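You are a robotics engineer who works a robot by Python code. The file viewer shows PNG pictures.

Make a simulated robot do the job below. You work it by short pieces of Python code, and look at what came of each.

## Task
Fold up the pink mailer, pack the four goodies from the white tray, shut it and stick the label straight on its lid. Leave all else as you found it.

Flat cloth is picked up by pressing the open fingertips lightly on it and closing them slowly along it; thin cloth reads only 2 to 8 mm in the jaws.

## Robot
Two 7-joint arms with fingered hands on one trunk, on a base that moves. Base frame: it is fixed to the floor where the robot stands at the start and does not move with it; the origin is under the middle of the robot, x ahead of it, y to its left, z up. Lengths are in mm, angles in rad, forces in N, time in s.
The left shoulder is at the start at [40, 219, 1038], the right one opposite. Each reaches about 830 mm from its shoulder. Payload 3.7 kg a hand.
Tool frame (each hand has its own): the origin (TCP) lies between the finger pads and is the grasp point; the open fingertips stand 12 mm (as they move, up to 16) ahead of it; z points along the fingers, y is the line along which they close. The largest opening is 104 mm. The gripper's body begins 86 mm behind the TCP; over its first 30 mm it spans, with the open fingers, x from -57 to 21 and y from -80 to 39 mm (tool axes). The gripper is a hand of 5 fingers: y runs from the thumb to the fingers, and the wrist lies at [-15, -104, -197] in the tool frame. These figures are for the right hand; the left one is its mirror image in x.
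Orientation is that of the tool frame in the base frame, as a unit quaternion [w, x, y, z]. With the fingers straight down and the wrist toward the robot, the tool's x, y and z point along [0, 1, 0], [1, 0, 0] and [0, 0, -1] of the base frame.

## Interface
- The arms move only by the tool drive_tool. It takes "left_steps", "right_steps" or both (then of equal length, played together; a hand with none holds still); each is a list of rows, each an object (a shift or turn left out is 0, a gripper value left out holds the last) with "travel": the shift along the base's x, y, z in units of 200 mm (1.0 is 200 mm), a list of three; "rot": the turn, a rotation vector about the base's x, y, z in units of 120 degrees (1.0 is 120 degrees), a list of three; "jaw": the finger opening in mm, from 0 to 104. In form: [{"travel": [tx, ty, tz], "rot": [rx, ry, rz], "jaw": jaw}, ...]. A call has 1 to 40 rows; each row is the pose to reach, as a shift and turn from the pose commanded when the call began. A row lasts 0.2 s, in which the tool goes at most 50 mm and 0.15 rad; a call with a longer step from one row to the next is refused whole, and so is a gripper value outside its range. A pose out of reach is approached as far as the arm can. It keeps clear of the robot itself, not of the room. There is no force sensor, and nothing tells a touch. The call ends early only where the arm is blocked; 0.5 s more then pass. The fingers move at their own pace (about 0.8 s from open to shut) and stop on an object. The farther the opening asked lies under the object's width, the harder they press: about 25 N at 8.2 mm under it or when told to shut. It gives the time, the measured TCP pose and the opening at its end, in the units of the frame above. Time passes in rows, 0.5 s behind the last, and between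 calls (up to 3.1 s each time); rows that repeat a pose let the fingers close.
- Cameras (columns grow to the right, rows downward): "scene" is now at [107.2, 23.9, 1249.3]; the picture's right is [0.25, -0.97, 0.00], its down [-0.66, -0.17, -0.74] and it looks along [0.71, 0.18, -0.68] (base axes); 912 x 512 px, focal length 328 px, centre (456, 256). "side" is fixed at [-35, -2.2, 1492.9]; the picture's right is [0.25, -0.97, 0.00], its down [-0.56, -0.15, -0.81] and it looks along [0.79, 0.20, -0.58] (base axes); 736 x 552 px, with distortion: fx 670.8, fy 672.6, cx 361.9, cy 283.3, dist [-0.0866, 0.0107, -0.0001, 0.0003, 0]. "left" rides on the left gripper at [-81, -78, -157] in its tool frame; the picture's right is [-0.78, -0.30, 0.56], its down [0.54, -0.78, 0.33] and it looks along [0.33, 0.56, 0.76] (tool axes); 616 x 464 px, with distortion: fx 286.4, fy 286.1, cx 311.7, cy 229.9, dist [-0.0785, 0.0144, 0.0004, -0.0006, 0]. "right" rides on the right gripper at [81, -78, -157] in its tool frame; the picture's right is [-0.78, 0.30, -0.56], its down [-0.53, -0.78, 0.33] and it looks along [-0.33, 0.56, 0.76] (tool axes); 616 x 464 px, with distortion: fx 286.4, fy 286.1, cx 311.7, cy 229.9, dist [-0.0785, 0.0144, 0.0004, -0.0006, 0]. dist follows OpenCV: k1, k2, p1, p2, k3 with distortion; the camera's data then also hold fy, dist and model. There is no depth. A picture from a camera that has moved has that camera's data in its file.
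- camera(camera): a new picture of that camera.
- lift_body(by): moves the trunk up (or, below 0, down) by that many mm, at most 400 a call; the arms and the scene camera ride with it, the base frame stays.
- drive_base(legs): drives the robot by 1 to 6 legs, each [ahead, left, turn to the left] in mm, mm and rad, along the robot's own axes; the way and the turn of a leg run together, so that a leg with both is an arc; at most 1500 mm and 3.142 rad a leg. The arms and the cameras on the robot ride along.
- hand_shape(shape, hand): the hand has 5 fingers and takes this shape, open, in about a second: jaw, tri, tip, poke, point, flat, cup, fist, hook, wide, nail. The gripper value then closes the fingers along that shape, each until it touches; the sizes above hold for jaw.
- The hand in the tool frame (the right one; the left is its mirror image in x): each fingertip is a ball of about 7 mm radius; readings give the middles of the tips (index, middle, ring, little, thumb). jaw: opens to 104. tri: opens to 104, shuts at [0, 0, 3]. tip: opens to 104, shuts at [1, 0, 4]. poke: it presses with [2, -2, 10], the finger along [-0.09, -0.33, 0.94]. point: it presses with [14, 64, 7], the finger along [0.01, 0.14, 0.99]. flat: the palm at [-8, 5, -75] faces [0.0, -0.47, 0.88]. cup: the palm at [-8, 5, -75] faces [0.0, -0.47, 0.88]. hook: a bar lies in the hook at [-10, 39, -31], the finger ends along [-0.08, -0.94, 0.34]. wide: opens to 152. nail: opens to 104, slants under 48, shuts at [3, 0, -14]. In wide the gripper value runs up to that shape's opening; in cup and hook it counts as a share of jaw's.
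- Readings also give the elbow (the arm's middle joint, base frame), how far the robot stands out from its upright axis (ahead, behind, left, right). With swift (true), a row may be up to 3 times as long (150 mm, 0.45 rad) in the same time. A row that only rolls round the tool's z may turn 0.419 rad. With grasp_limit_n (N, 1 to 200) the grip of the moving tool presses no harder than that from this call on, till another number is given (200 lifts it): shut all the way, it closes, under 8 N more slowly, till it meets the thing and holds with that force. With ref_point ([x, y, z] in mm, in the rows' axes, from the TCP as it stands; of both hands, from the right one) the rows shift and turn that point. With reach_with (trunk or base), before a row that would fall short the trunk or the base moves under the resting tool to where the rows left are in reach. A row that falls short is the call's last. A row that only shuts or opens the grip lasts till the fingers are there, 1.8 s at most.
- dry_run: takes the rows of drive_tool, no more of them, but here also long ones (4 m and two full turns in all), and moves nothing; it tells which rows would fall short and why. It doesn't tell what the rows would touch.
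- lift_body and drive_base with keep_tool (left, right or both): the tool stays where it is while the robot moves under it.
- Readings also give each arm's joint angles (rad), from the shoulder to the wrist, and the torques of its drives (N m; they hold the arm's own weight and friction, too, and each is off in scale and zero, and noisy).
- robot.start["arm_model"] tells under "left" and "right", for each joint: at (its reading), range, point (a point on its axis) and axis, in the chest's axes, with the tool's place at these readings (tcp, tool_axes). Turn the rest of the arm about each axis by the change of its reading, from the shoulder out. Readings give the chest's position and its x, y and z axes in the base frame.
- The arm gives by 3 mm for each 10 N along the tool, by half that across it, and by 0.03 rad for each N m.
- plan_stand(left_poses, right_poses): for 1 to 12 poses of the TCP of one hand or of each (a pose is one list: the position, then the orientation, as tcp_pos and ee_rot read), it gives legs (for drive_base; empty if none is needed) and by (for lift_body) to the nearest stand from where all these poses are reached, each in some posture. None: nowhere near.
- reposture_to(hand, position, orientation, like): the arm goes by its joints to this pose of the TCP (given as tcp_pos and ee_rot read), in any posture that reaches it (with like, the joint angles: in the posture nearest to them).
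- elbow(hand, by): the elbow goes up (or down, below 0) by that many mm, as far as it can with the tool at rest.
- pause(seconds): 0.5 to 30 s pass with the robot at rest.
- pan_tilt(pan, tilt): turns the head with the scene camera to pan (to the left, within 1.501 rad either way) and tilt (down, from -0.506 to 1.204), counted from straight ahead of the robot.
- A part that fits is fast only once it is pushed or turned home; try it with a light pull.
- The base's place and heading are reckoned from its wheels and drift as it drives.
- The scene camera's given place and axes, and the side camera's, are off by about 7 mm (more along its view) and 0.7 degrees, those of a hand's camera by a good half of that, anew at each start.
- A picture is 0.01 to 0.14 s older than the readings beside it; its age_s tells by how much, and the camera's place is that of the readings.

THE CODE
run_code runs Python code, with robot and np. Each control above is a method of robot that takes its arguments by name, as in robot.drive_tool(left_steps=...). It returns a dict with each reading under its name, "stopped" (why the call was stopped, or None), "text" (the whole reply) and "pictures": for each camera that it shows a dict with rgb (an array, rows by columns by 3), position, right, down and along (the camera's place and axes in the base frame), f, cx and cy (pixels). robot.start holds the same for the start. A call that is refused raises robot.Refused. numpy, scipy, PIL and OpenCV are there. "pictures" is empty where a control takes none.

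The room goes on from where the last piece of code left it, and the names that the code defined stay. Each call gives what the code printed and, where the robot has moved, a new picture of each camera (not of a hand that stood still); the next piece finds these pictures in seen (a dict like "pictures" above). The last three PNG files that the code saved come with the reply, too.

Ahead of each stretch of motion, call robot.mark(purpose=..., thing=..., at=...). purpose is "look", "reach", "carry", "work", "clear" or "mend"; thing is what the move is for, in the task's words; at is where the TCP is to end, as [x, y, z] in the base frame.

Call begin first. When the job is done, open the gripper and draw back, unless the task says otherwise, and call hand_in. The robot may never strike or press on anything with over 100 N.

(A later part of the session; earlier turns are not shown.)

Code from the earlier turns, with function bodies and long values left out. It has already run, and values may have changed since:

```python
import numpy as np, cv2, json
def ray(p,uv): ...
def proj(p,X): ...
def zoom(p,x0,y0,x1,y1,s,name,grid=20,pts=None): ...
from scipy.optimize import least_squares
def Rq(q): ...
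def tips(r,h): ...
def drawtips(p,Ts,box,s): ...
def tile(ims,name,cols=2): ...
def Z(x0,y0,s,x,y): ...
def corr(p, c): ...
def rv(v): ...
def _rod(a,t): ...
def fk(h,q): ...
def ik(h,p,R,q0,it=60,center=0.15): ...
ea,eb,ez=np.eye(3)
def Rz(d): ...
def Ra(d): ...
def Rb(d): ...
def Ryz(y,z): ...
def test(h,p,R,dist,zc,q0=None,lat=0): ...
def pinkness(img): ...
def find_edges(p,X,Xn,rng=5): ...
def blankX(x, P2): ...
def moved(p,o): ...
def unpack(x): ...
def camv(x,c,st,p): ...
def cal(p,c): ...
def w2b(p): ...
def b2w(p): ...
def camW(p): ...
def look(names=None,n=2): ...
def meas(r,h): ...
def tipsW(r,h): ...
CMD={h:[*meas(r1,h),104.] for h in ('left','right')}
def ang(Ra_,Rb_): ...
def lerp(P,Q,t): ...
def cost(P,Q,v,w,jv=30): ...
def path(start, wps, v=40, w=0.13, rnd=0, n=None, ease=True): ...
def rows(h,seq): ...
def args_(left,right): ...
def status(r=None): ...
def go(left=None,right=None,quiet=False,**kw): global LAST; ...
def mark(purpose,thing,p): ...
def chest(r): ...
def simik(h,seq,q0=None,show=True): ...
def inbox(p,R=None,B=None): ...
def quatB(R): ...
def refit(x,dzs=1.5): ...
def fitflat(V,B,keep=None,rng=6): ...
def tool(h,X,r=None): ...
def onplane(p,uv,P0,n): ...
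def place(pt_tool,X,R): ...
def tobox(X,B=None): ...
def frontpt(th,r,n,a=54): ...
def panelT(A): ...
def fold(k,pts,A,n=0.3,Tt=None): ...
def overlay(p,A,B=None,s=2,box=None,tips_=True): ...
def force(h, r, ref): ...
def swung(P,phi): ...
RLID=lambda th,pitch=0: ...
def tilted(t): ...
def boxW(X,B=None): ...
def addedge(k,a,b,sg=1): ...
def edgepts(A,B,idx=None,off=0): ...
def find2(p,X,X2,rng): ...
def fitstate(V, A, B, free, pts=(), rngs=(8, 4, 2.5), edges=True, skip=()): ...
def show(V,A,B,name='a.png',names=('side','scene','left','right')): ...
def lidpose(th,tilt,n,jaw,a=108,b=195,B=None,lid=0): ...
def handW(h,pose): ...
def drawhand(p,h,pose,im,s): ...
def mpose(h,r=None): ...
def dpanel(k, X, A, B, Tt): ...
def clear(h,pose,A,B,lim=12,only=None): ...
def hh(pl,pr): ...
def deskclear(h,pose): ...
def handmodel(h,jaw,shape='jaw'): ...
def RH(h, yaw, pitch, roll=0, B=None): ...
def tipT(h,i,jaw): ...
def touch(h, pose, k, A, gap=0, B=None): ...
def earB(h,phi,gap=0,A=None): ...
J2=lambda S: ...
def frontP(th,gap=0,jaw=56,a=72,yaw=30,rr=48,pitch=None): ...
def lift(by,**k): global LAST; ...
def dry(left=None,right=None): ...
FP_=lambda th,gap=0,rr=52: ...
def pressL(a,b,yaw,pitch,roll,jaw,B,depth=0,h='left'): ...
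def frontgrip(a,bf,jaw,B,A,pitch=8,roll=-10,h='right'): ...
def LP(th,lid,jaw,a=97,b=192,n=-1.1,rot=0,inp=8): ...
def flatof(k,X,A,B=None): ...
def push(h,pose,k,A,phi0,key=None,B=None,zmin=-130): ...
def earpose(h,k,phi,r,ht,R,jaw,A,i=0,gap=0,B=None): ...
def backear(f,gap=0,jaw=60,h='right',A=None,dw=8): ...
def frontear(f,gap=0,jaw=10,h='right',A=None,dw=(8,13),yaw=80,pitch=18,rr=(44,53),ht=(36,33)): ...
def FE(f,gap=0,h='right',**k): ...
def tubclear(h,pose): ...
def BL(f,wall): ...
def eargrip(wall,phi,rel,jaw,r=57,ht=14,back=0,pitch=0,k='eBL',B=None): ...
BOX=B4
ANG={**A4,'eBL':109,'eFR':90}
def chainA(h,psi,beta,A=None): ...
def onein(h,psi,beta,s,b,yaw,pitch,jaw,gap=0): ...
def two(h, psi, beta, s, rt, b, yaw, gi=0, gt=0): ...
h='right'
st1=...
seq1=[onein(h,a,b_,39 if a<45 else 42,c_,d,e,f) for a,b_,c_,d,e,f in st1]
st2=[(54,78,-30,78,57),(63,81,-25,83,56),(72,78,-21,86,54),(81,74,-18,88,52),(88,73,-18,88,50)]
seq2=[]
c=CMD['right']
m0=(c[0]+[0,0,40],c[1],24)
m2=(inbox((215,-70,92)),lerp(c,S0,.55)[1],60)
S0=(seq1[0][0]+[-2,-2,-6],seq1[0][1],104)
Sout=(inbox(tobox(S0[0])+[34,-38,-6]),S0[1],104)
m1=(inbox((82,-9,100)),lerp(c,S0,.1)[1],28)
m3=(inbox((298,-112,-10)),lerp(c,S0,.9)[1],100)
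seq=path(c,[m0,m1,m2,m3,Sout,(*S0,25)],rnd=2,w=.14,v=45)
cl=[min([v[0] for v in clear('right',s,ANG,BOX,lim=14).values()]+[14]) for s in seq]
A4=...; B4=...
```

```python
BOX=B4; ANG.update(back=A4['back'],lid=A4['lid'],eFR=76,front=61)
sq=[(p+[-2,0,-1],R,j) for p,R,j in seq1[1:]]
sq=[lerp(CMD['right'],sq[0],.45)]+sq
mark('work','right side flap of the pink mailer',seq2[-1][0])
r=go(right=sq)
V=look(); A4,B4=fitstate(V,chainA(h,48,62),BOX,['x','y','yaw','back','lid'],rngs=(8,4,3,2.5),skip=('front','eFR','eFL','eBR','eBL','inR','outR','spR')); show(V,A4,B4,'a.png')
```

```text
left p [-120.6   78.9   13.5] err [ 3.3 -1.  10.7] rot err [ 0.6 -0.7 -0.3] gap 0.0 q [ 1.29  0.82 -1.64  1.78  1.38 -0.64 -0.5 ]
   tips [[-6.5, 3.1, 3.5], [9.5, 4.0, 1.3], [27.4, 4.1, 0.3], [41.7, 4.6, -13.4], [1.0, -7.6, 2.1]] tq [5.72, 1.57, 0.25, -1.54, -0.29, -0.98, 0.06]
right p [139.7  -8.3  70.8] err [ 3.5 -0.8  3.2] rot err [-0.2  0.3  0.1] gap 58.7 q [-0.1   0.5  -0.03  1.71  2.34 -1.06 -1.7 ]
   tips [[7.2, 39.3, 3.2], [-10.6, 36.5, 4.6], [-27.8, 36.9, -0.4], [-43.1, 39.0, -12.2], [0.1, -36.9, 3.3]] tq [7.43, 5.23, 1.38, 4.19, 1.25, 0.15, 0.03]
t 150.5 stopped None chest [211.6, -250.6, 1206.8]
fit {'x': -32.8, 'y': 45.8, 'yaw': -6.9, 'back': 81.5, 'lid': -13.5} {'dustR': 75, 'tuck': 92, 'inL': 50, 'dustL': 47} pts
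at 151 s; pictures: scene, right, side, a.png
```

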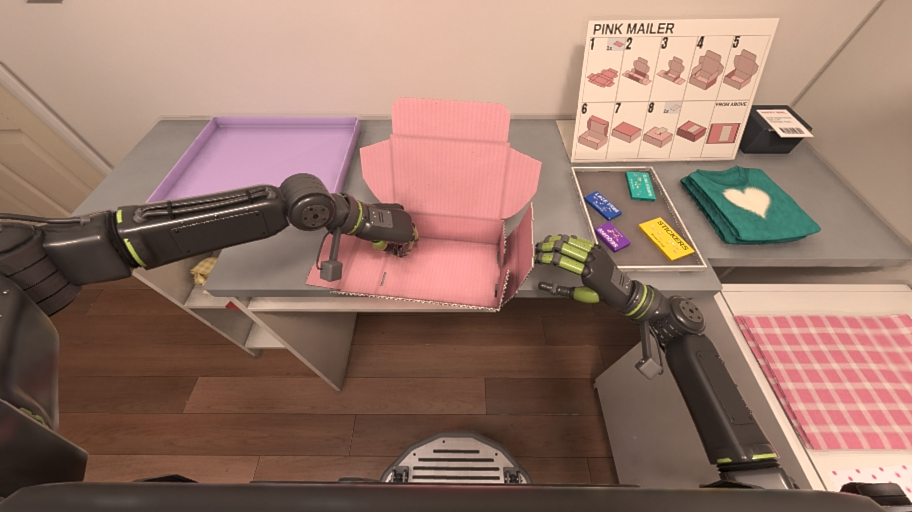

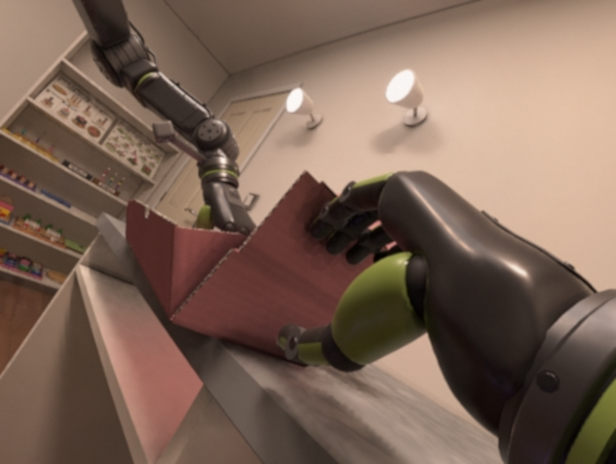

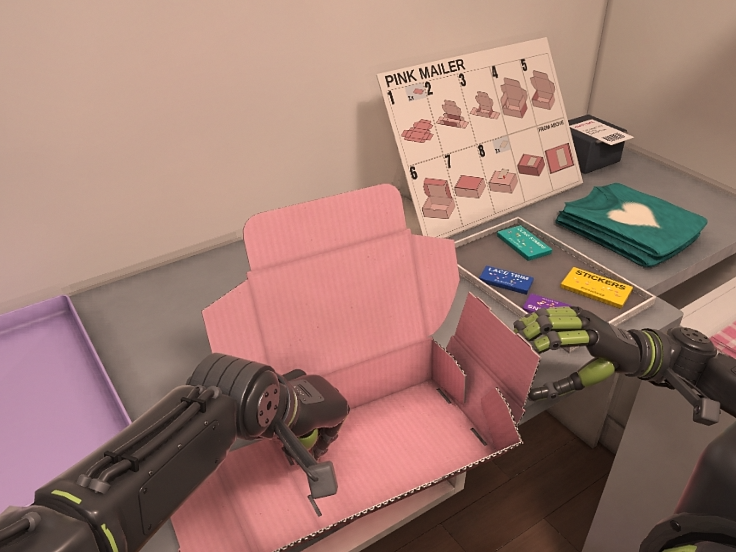

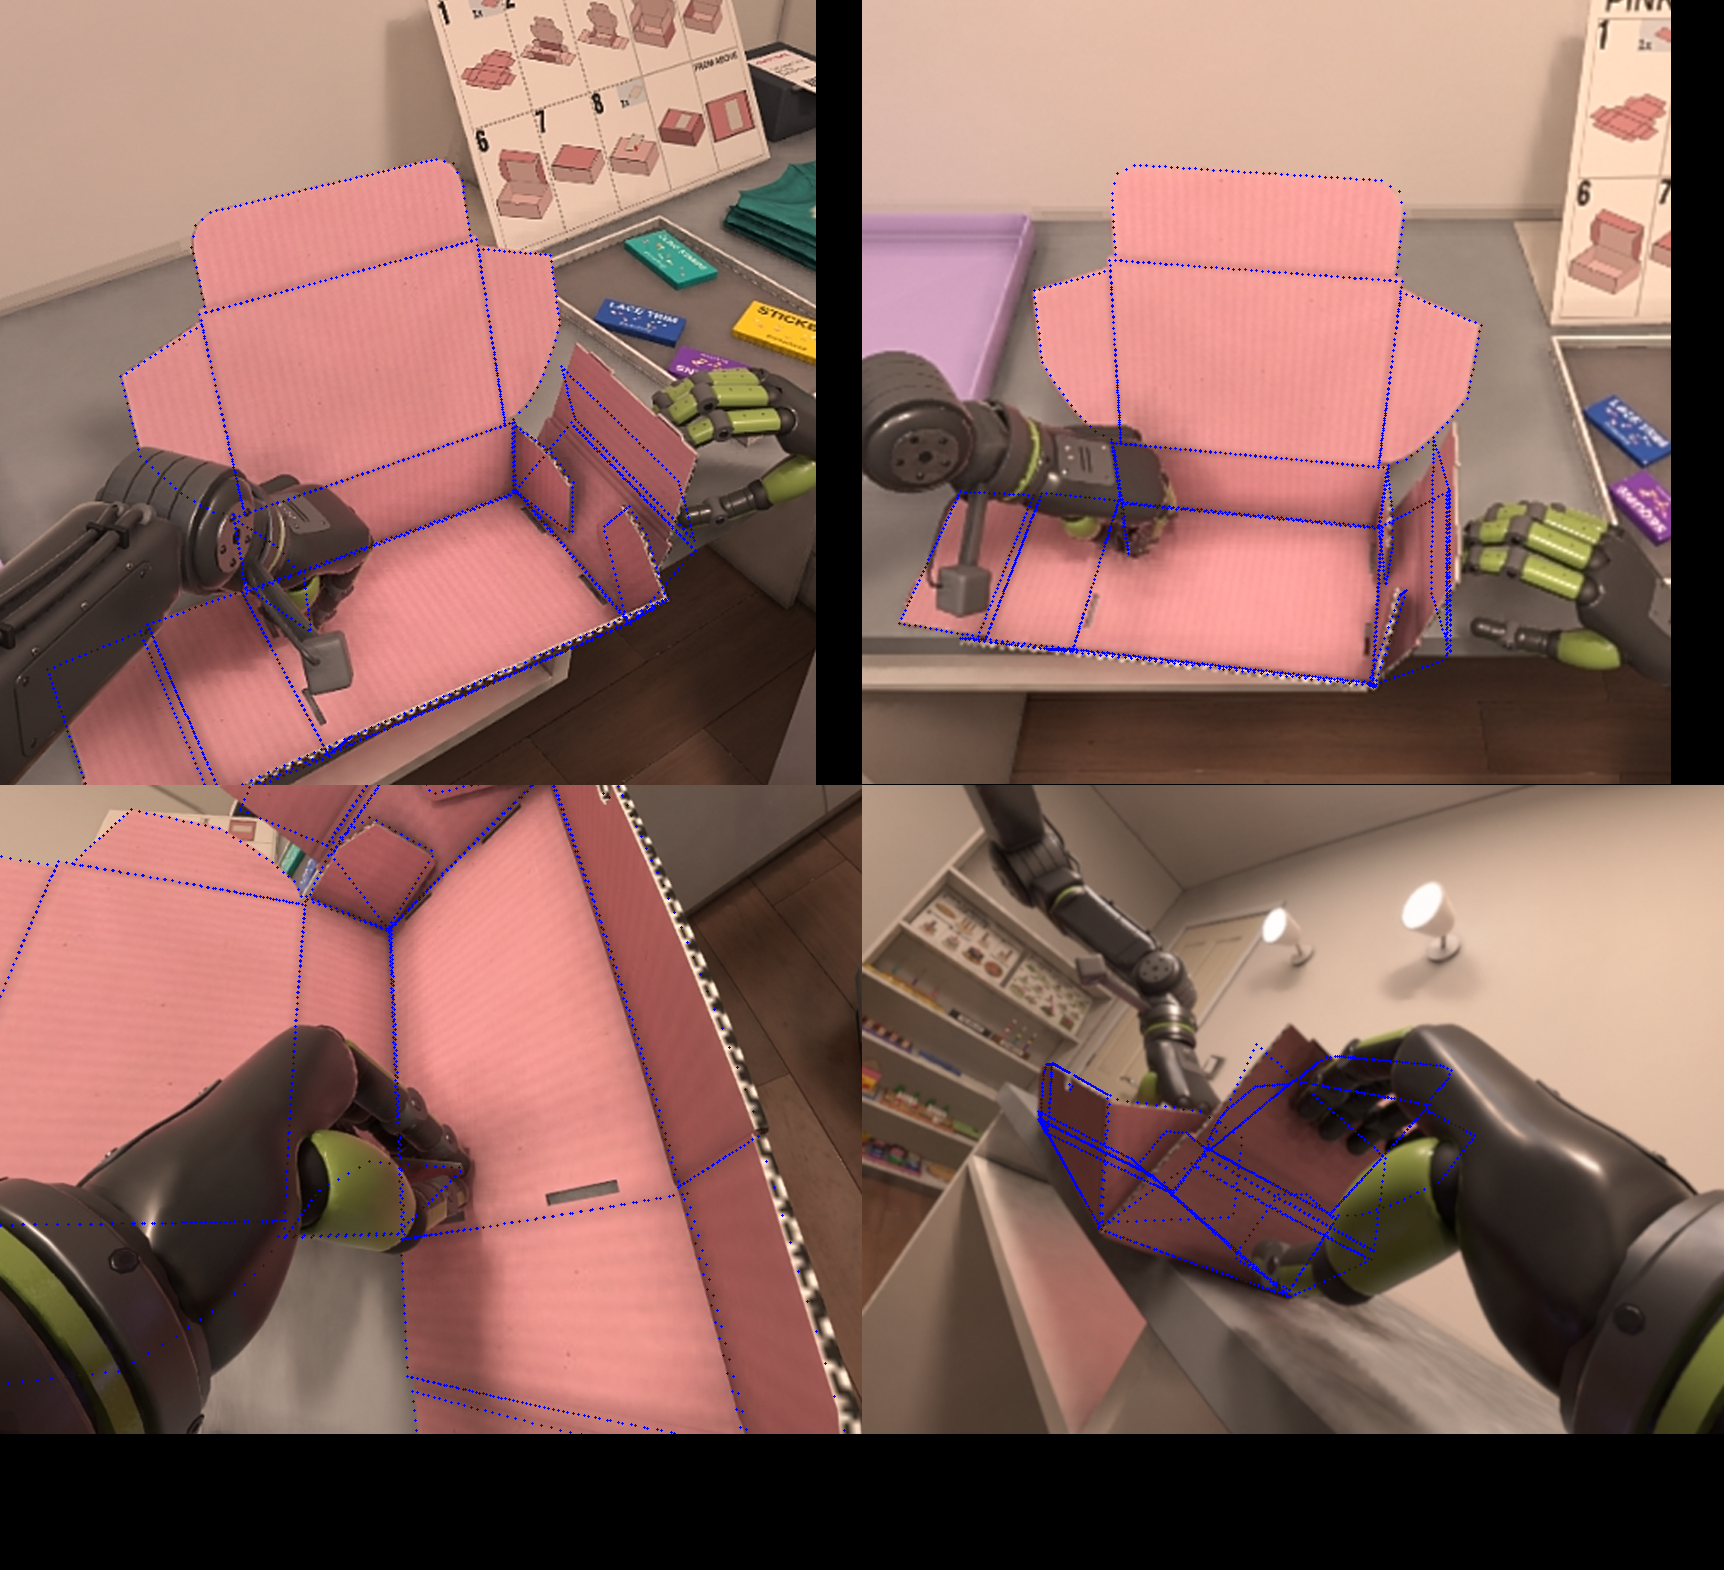

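```python
BOX=[np.array([-32.4,47.2,0]),-6.8,0.]
pts=[('right','inR',(256.5,-68),(306,171)),('right','outR',(184.5,-75.5),(232,249)),('side','inR',(256.5,68),(469,292)),('side','inR',(256.5,-68),(541,356)),('right','eFR',(112.5,-140.5),(177,225))]
A5,_=fitstate(V,chainA(h,60,25),BOX,['outR','inR','front'],pts=pts,edges=False); show(V,A5,BOX,'a.png')
print([flatof('inR',t,A5).round(1) for t in tipsW(r,'right')])
```

```text
fit {'outR': 66.1, 'inR': 15.6, 'front': 60.8} {} pts [-0.1 -2.1  3.1 -0.1  1.  -0.8 -0.2  0.7  0.  -0.1]
[array([228.6, -35.6,  -7.6]), array([226.2, -18.7, -13.2]), array([229.7,  -3.8, -22.2]), array([238.1,   7.7, -35.4]), array([163.8, -38.2, -47.6])]
at 151 s; pictures: a.png
```

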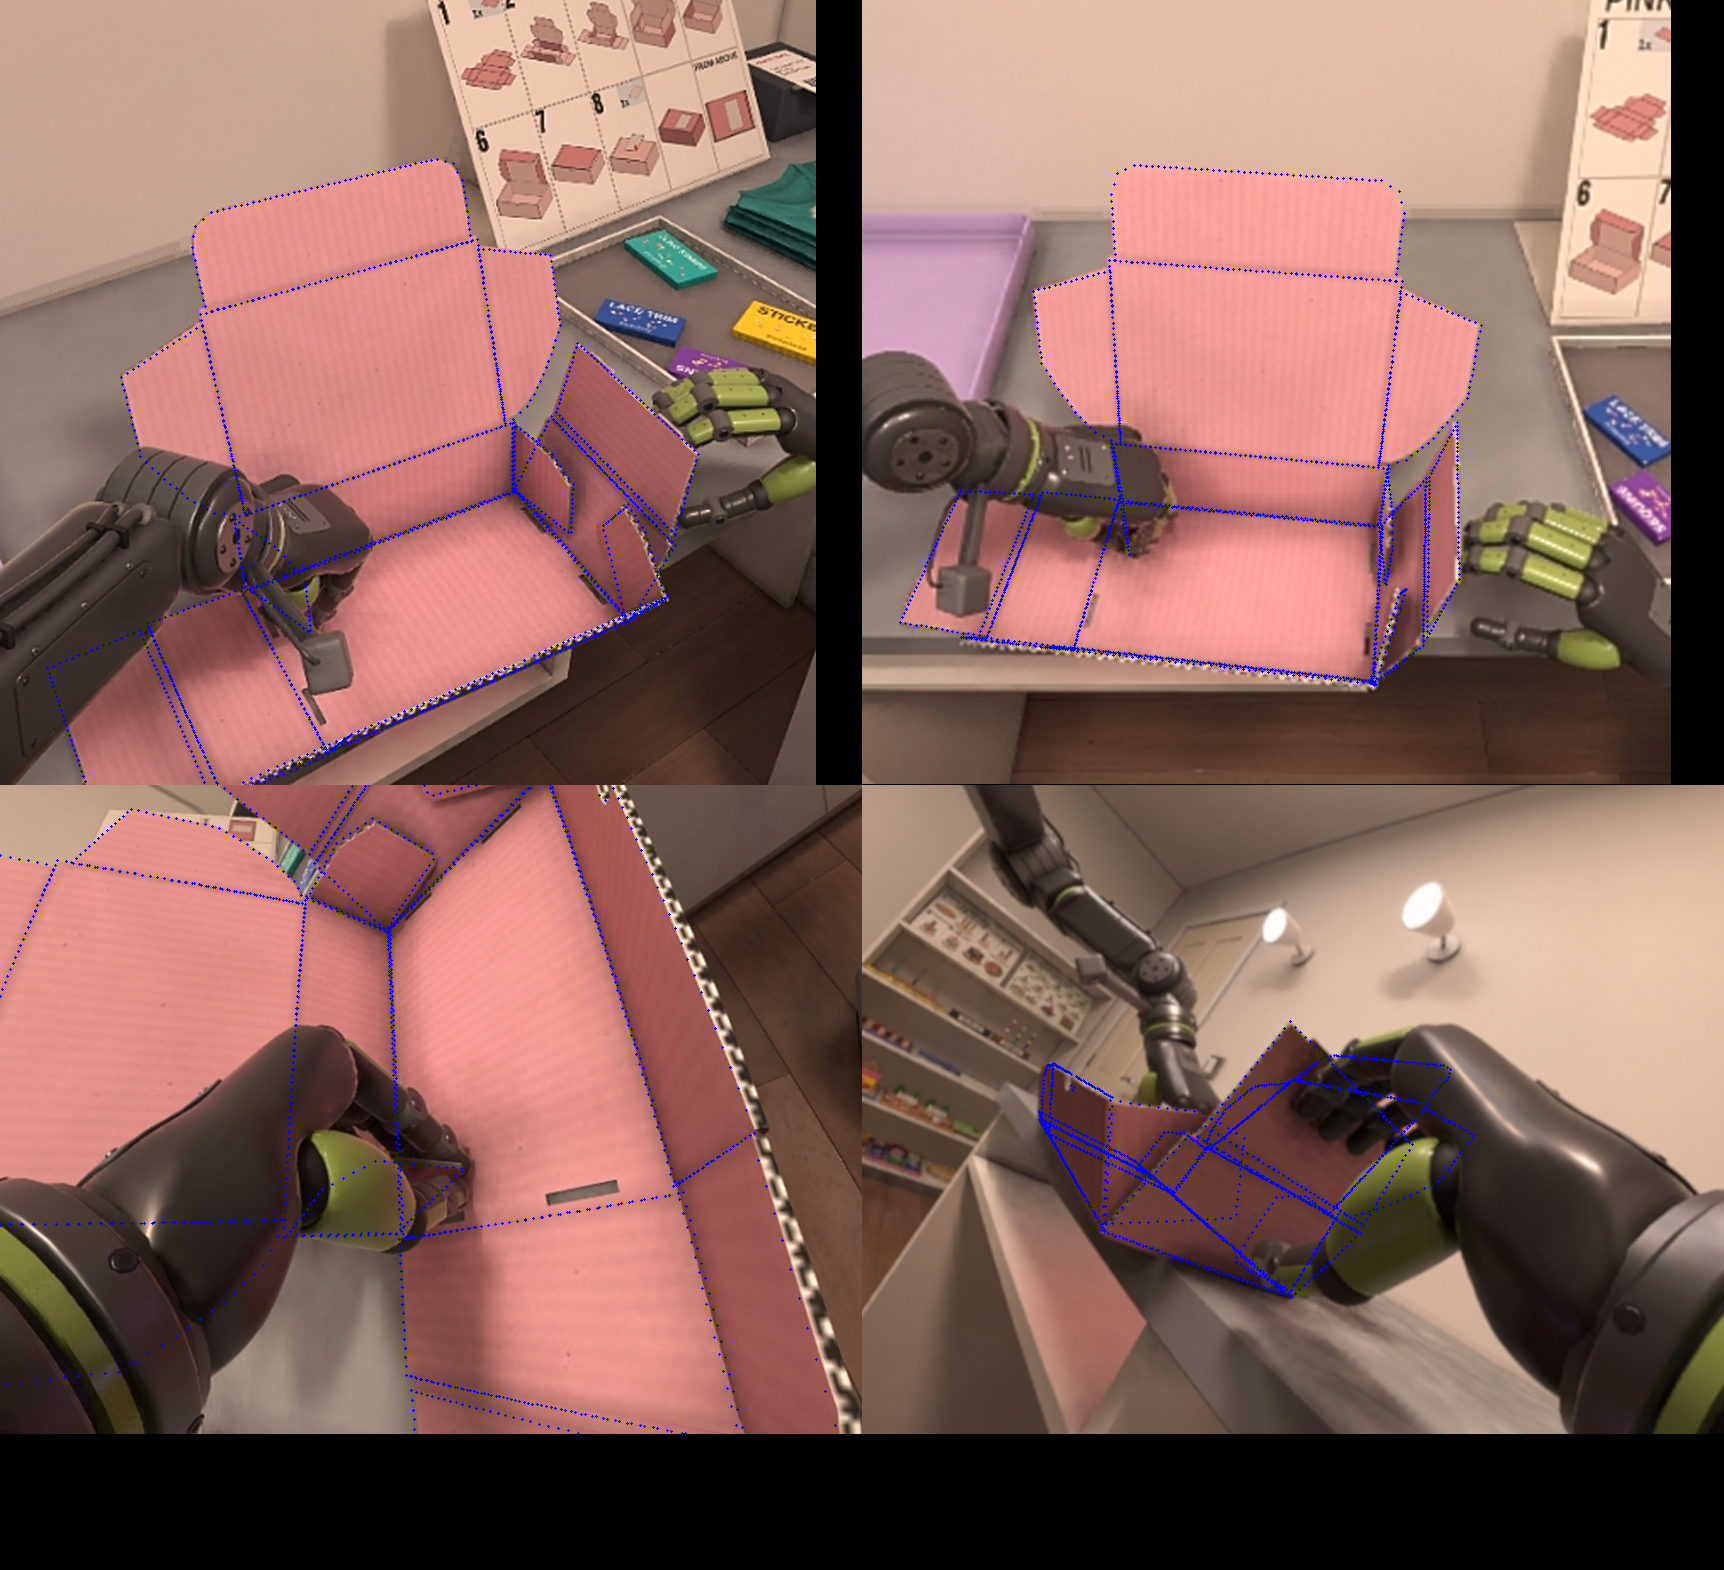

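```python
ANG.update(front=61)
seq2=[onein(h,75,19,38,-31,77,68,60),onein(h,84,23,39,-27,82,68,58)]; sts=[(75,19),(84,23)]
for a,b_,s_,c_,d,rt in [(90,31,40,-23,86,50),(91,42,42,-20,88,50),(91,53,43,-18,88,50),(91,64,44,-18,88,50),(91,74,45,-18,88,50)]:
    P,x=two(h,a,b_,s_,rt,c_,d,gt=2); seq2.append(P); sts.append((a,b_)); print(a,b_,x.round(0))
for s_,P in zip(sts,seq2):
    print(s_,tobox(P[0]).round(0),round(P[2]),clear(h,P,chainA(h,*s_),BOX,lim=8),deskclear(h,P)[0],round(hh(mpose('left'),P)))
sq=[(p+[-2.5,0,-2],R,j) for p,R,j in seq2]
sq=path(CMD['right'],sq,w=.135,v=18,ease=False); print(len(sq))
r=go(right=sq)
V=look(); A4,B4=fitstate(V,chainA(h,91,74),BOX,['x','y','yaw','back','lid'],rngs=(8,4,3,2.5),skip=('front','eFR','eFL','eBR','eBL','inR','outR','spR')); show(V,A4,B4,'a.png')
```

```text
90 31 [69. 56.]
91 42 [61. 58.]
91 53 [53. 59.]
91 64 [46. 59.]
91 74 [39. 58.]
(75, 19) [158. -29.  79.] 60 {'inR': (-0.0, (6, 37, 4))} 36.0 186
(84, 23) [137. -24.  83.] 58 {'inR': (-0.0, (6, 35, 4))} 23.5 165
(90, 31) [117. -18.  83.] 56 {'eFR': (-4.2, (0, -37, -2)), 'outR': (2.4, (0, -35, 3)), 'inR': (0.3, (6, 35, 4))} 10.8 146
(91, 42) [111. -15.  83.] 58 {'eFR': (-0.4, (0, -37, -2)), 'outR': (1.8, (0, -35, 3)), 'inR': (0.1, (6, 35, 4))} 42.0 134
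(91, 53) [107. -13.  81.] 59 {'eFR': (0.9, (0, -39, -2)), 'outR': (2.7, (0, -37, 3)), 'inR': (0.5, (6, 37, 4))} 43.6 125
(91, 64) [103. -13.  78.] 59 {'eFR': (1.0, (0, -39, -2)), 'outR': (2.8, (0, -37, 3)), 'inR': (0.6, (6, 37, 4))} 43.7 117
(91, 74) [100. -13.  75.] 58 {'eFR': (1.1, (0, -39, -2)), 'outR': (3.0, (0, -37, 3)), 'inR': (0.7, (6, 37, 4))} 43.6 110
8
left p [-120.5   78.9   13.5] err [ 3.3 -1.  10.7] rot err [ 0.6 -0.7 -0.3] gap 0.0 q [ 1.28  0.82 -1.64  1.77  1.38 -0.64 -0.5 ]
   tips [[-6.5, 3.1, 3.5], [9.5, 4.0, 1.3], [27.4, 4.1, 0.3], [41.7, 4.6, -13.4], [1.0, -7.6, 2.1]] tq [5.62, 1.23, 0.04, -1.73, -0.26, -0.93, -0.03]
right p [63.6 23.5 75.3] err [1.2 1.1 2.5] rot err [-0.2  0.1 -0.2] gap 57.6 q [ 0.42  0.66 -0.52  1.74  1.92 -0.99 -1.15]
   tips [[6.2, 35.5, 4.0], [-11.1, 35.6, 2.7], [-27.8, 36.9, -0.4], [-43.1, 39.0, -12.2], [0.1, -36.9, 3.3]] tq [10.92, 4.5, 2.1, 3.54, 0.81, 0.72, -0.04]
t 152.6 stopped None chest [210.5, -251.3, 1208.4]
fit {'x': -32.7, 'y': 46.1, 'yaw': -6.9, 'back': 81.6, 'lid': -13.7} {'dustR': 74, 'tuck': 133, 'inL': 44, 'dustL': 50} pts
at 153 s; pictures: scene, right, side, a.png
```

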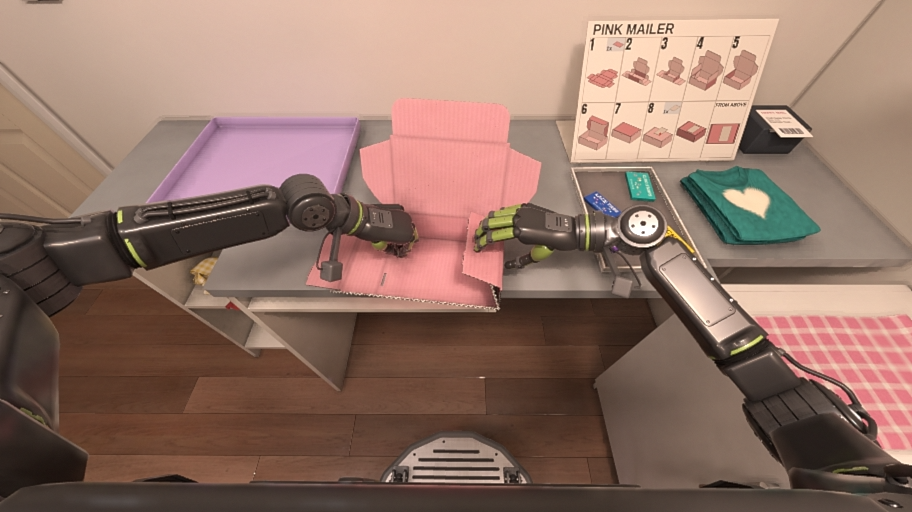

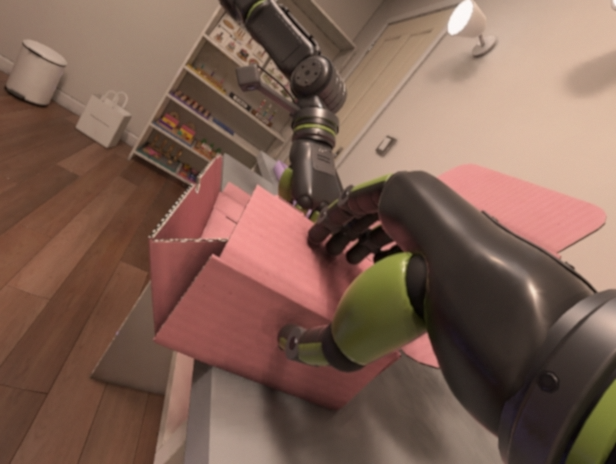

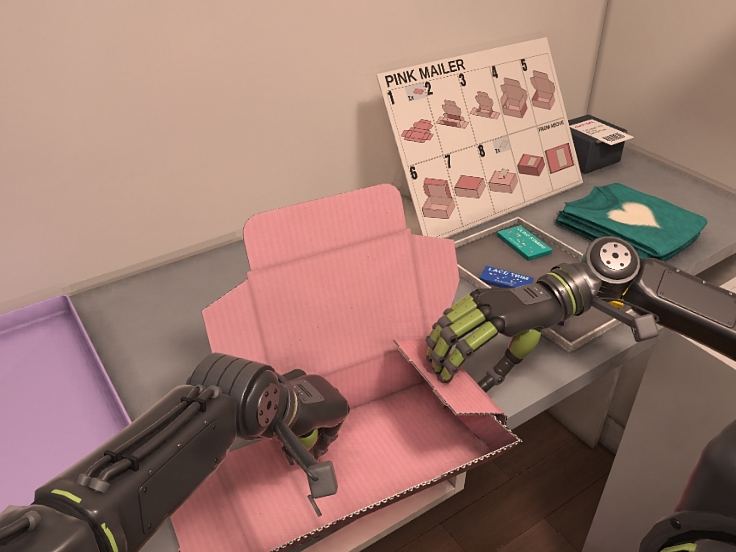

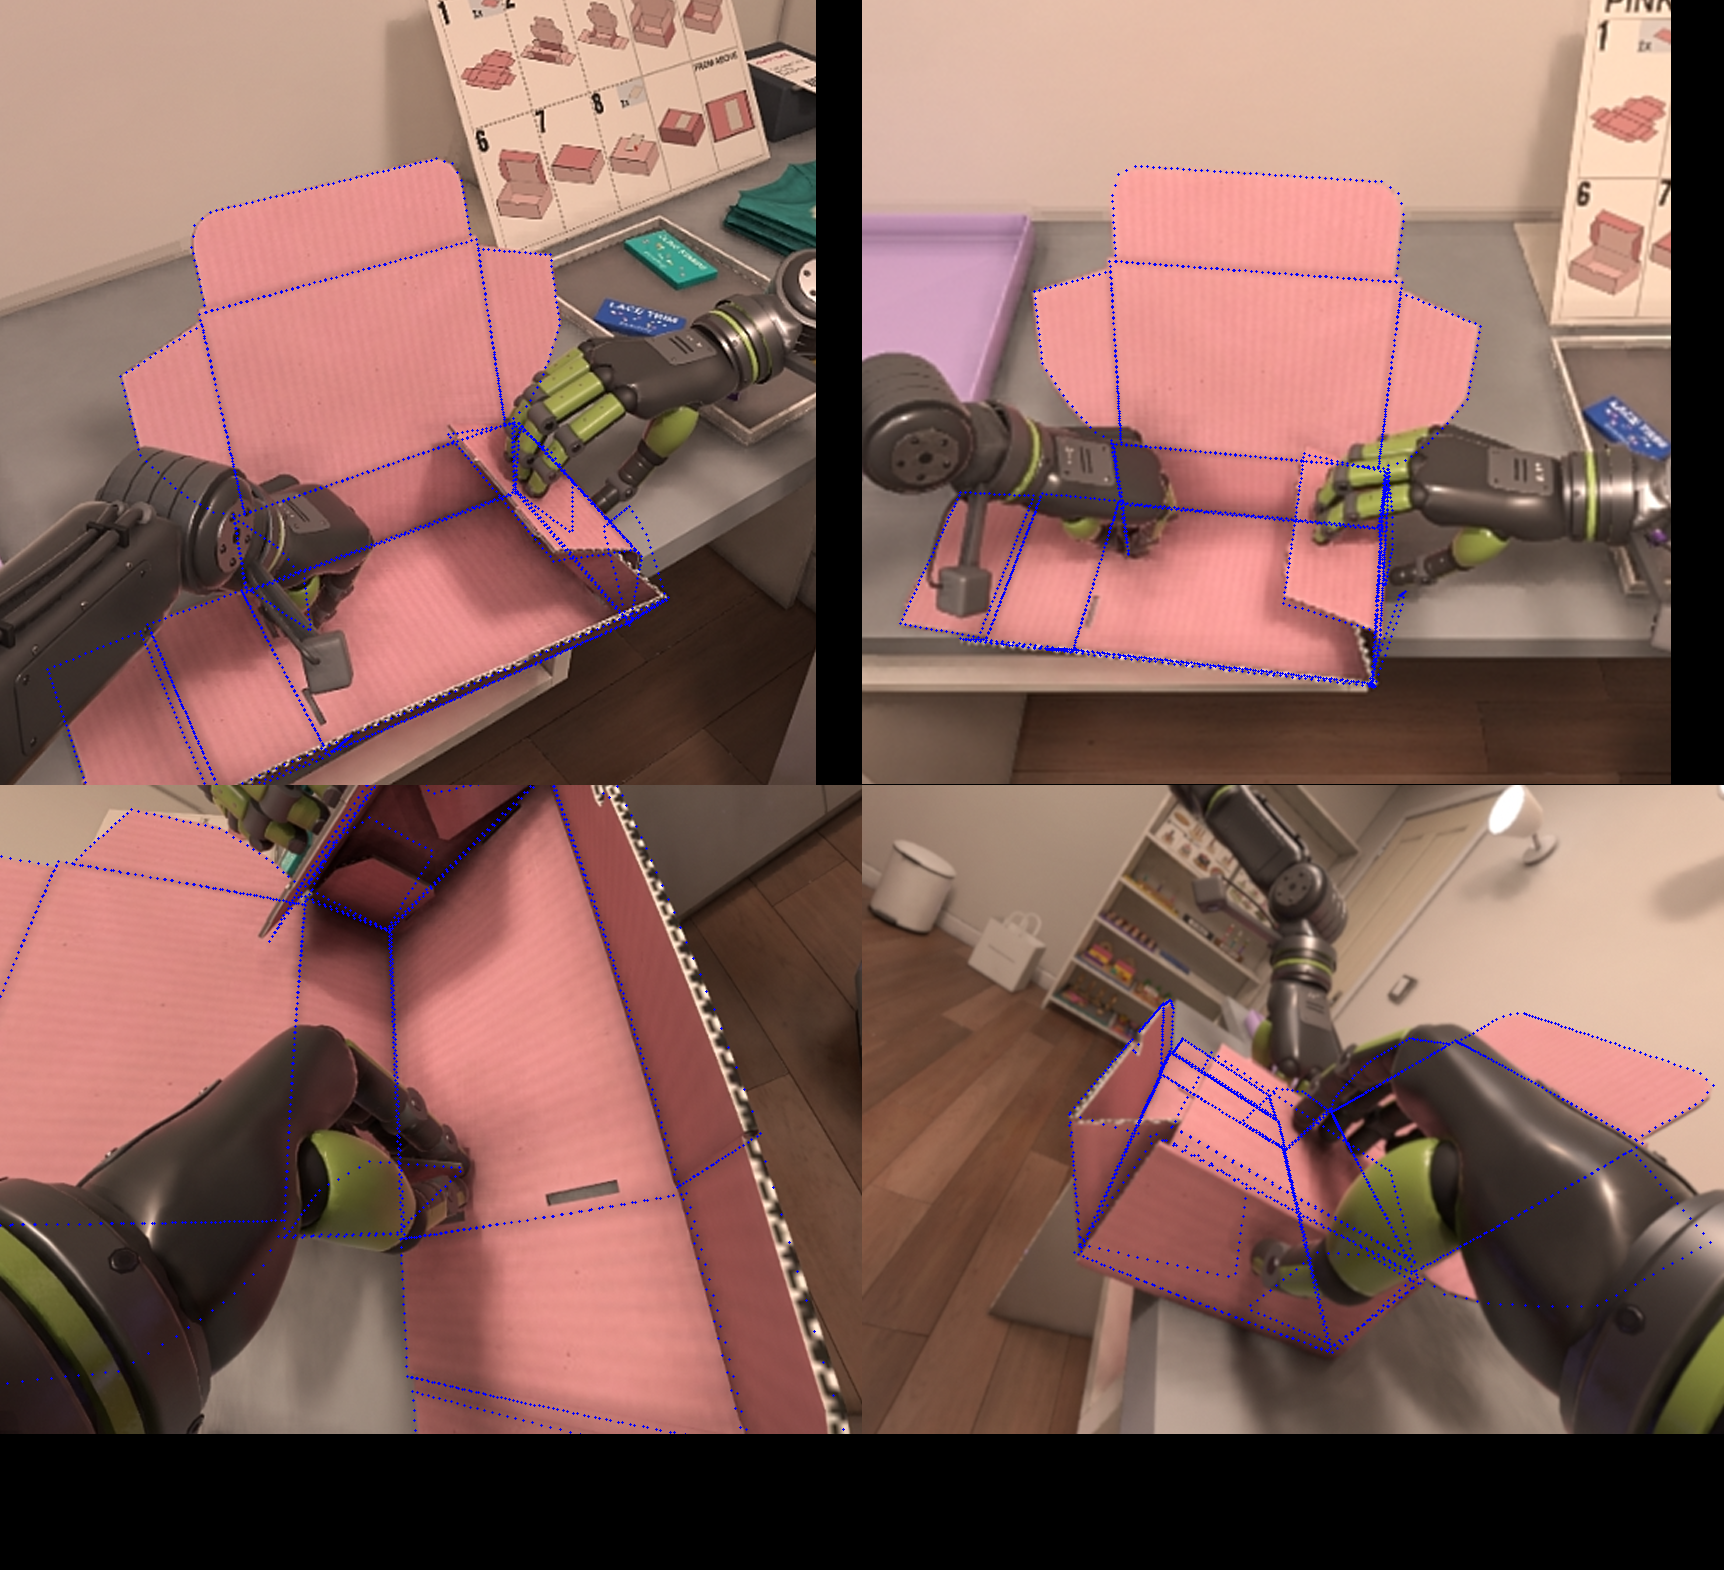

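```python
zoom(V['right'],130,140,330,360,4,'a.png'); zoom(V['side'],380,320,540,470,6,'b.png')
pts=[('right','inR',(256.5,-68),(257,184)),('right','outR',(184.5,-75.5),(212,255)),('side','inR',(256.5,68),(394,341)),('side','inR',(256.5,-68),(456,414)),('right','eFR',(112.5,-140.5),(150,238))]
A5,_=fitstate(V,chainA(h,90,70),BOX,['outR','inR','front'],pts=pts,edges=False)
print([flatof('inR',t,A5).round(1) for t in tipsW(r,'right')],flatof('outR',tipsW(r,'right')[4],A5).round(1))
```

```text
fit {'outR': 90.7, 'inR': 69.0, 'front': 61.5} {} pts [-1.   1.5  0.1 -3.   0.6 -1.4  1.3 -0.6  0.1 -0.7]
[array([238.1, -17.1,  -4.7]), array([ 2.372e+02,  1.000e-01, -6.100e+00]), array([236.8,  16.7,  -9.6]), array([234.4,  31.7, -21.6]), array([169.5, -13.3,  18. ])] [164.8 -13.3 -10.4]
at 153 s; pictures: a.png, b.png
```

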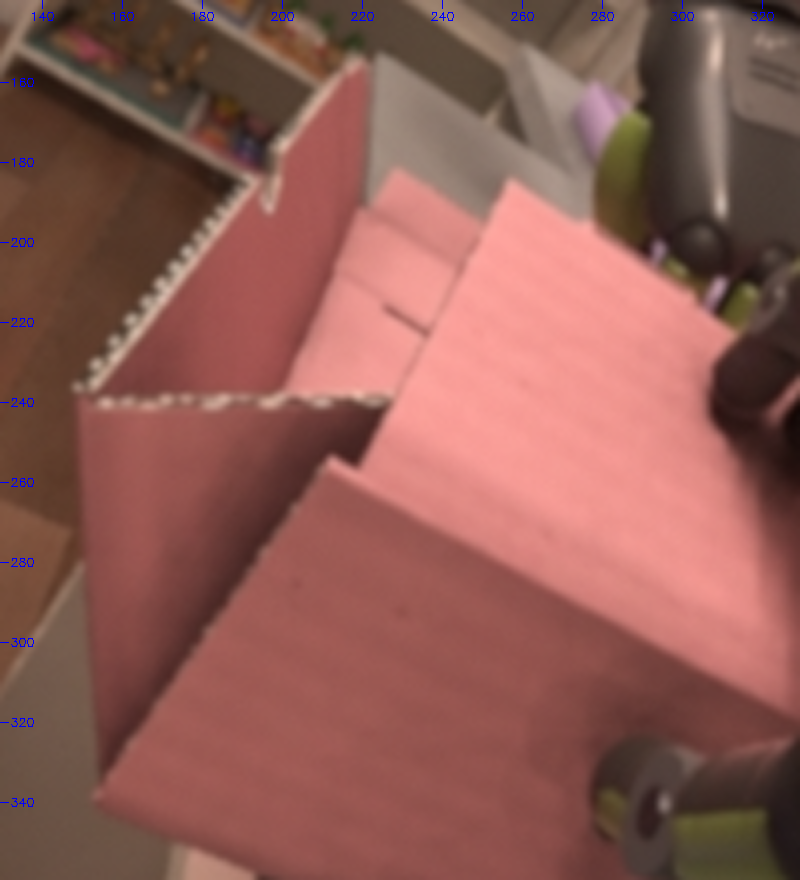

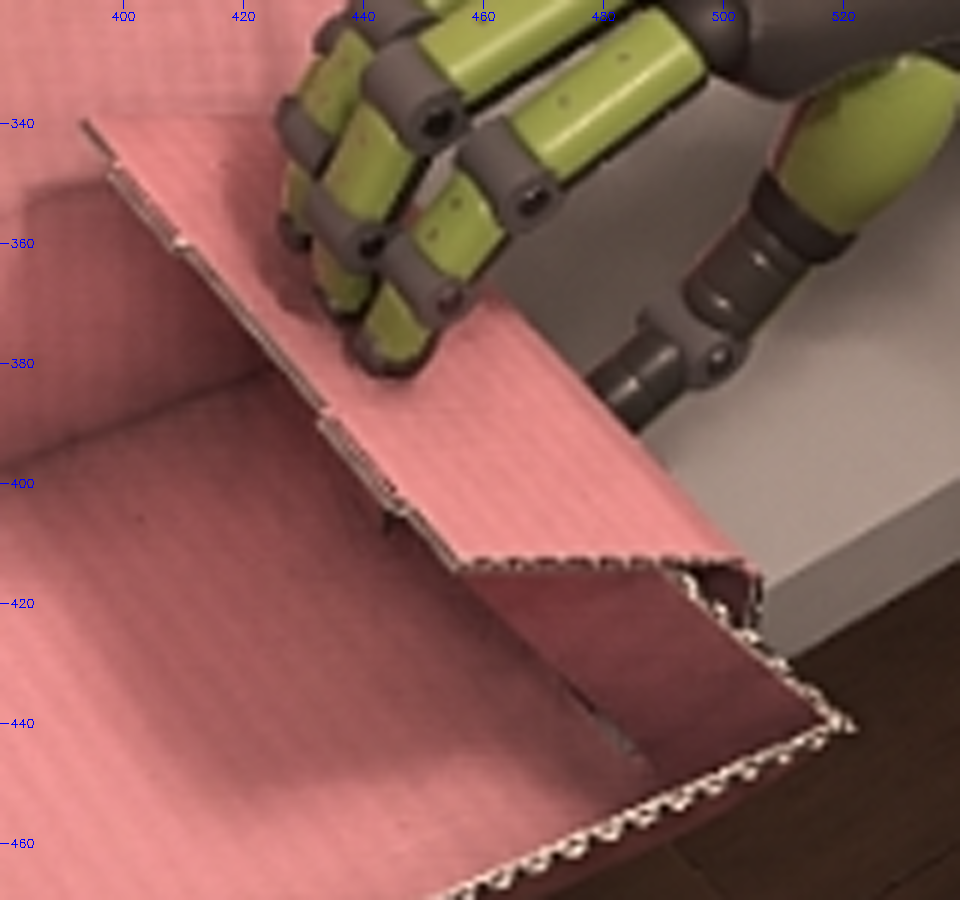

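```python
def panelT(A):
    s=1.005; hz=-.7
    def H(axis,pt,deg):
        R=rv(np.array(axis,float)*np.radians(deg)); pt=np.array([pt[0]*s,pt[1]*s,hz]); M=np.eye(4); M[:3,:3]=R; M[:3,3]=pt-R@pt; return M
    g=lambda k:A.get(k,0.)
    Tt={'base':np.eye(4)}
    Tt['front']=H(-ea,(0,-74),g('front')); Tt['back']=H(ea,(0,74),g('back'))
    Tt['lid']=Tt['back']@H(ea,(0,140.5),g('lid')); Tt['tuck']=Tt['lid']@H(ea,(0,284),g('tuck'))
    for S,sg in (('R',1),('L',-1)):
        ax=-eb*sg
        Tt['eF'+S]=Tt['front']@H(ax,(112.5*sg,0),g('eF'+S)); Tt['eB'+S]=Tt['back']@H(ax,(112.5*sg,0),g('eB'+S))
        Tt['dust'+S]=Tt['lid']@H(ax,(104.5*sg,0),g('dust'+S))
        b1=g('in'+S)/2+g('d'+S)
        Tt['out'+S]=H(ax,(115*sg,0),g('out'+S)); Tt['sp'+S]=Tt['out'+S]@H(ax,(184.5*sg,0),b1); Tt['in'+S]=Tt['sp'+S]@H(ax,(191*sg,0),g('in'+S)-b1)
    return Tt
pp={'in_end_f':[('right',(257.5,184)),('side',(456,414))],'in_end_b':[('side',(394,340)),('left',(187,110))],'out_top':[('right',(212,254.5)),('side',(506.5,416))],'in_root':[('right',(219.5,258)),('side',(504,413))],'out_bot':[('right',(154,339))]}
for k,v in pp.items():
    if len(v)>1:
        o=[V[c]['position'] for c,_ in v]; d=[ray(V[c],uv).ravel() for c,uv in v]; M=sum(np.eye(3)-np.outer(x,x)/(x@x) for x in d); X=np.linalg.solve(M,sum((np.eye(3)-np.outer(x,x)/(x@x))@p for x,p in zip(d,o)))
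        print(k,tobox(X).round(1),[(proj(V[c],X)[0]-uv).round(1) for c,uv in v])
def onb(c,uv,b):
    o=tobox(V[c]['position']); d=tobox(V[c]['position']+ray(V[c],uv).ravel())-o; return (o+d*(b-o[1])/d[1]).round(1)
print('right cam',onb('right',(257.5,184),-68.3),onb('right',(219.5,258),-72.4),onb('right',(212,254.5),-75.9),onb('right',(154,339),-75.9))
print('side cam',onb('side',(456,414),-68.3),onb('side',(504,413),-72.4),onb('side',(506.5,416),-75.9),onb('side',(394,340),68.3))
print([tobox(t).round(1) for t in tipsW(r,'right')])
```

```text
in_end_f [ 47.1 -68.2  97.9] [array([-0.7, -0. ]), array([-0.2, -0.5])]
in_end_b [50.5 72.4 93.1] [array([-0.1, -0.1]), array([ 0. , -0.1])]
out_top [114.2 -75.   67.7] [array([ 0.2, -0. ]), array([0., 0.])]
in_root [114.2 -70.5  68.1] [array([ 0.5, -0. ]), array([0.1, 0.1])]
right cam [ 50.3 -68.3  99. ] [123.2 -72.4  73.1] [119.3 -75.9  70.5] [124.7 -75.9   7.4]
side cam [ 47.4 -68.3  97.1] [112.  -72.4  71.2] [113.2 -75.9  69.1] [48.1 68.3 97. ]
[array([ 67.9, -17.2,  94.6]), array([69.3,  0.1, 95.6]), array([70.9, 16.8, 98.8]), array([ 77.3,  31.9, 109.2]), array([124.7, -13.4,  49.4])]
at 153 s; pictures: none, as the robot has not moved
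```

```python
def chainA(h,psi,beta,A=None):
    S='R' if h=='right' else 'L'; return {**(A or ANG),'out'+S:psi,'in'+S:beta,'d'+S:min(beta,np.interp(beta,[100,180],[100,90]))-beta/2}
ANG.update(back=82.5,lid=-14.5,eBR=92,eFR=112,front=61.5)
A5=chainA(h,90.5,66.5); print([flatof('inR',t,A5).round(1) for t in tipsW(r,'right')])
seq2=[]
for a,b_ in [(90.5,76),(90.5,86),(90.5,95),(90.5,102)]:
    P,x=two(h,a,b_,46,48,-18,88,gt=.5); seq2.append(P); print(a,b_,x.round(0),tobox(P[0]).round(0))
sq=[(p+[-1.5,-1,-2.5],R,j) for p,R,j in seq2]
sq=path(CMD['right'],sq,w=.11,v=12,ease=False); print(len(sq))
r=go(right=sq)
V=look(); show(V,chainA(h,90.5,102),BOX,'a.png')
```

```text
[array([237.5, -17.1,  -5.8]), array([ 2.366e+02,  1.000e-01, -7.200e+00]), array([236.4,  16.7, -10.7]), array([234.6,  31.7, -22.8]), array([168. , -13.3,  13.7])]
90.5 76 [37. 58.] [ 97. -13.  72.]
90.5 86 [29. 56.] [ 96. -13.  67.]
90.5 95 [23. 54.] [ 95. -13.  63.]
90.5 102 [18. 52.] [ 94. -13.  60.]
4
left p [-120.6   78.8   13.5] err [ 3.2 -1.1 10.7] rot err [ 0.7 -0.8 -0.3] gap 0.0 q [ 1.28  0.82 -1.64  1.77  1.38 -0.64 -0.5 ]
   tips [[-6.5, 3.1, 3.5], [9.5, 4.0, 1.3], [27.5, 4.1, 0.3], [41.7, 4.6, -13.4], [1.0, -7.6, 2.1]] tq [5.55, 1.48, 0.17, -0.89, -0.05, -1.29, 0.08]
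right p [59.3 25.3 72.8] err [ 1.1  3.4 14.9] rot err [ 1.1  2.1 -0.4] gap 50.1 q [ 0.65  0.69 -0.72  1.83  1.57 -1.06 -0.74]
   tips [[6.1, 34.6, 4.3], [-11.1, 35.6, 2.7], [-27.5, 26.7, -0.1], [-41.7, 30.1, -11.7], [-0.8, -27.9, 2.8]] tq [4.04, 6.47, -1.68, -0.97, -3.29, -1.23, -0.4]
t 153.9 stopped None chest [210.1, -251.6, 1208.2]
at 154 s; pictures: scene, right, side, a.png
```

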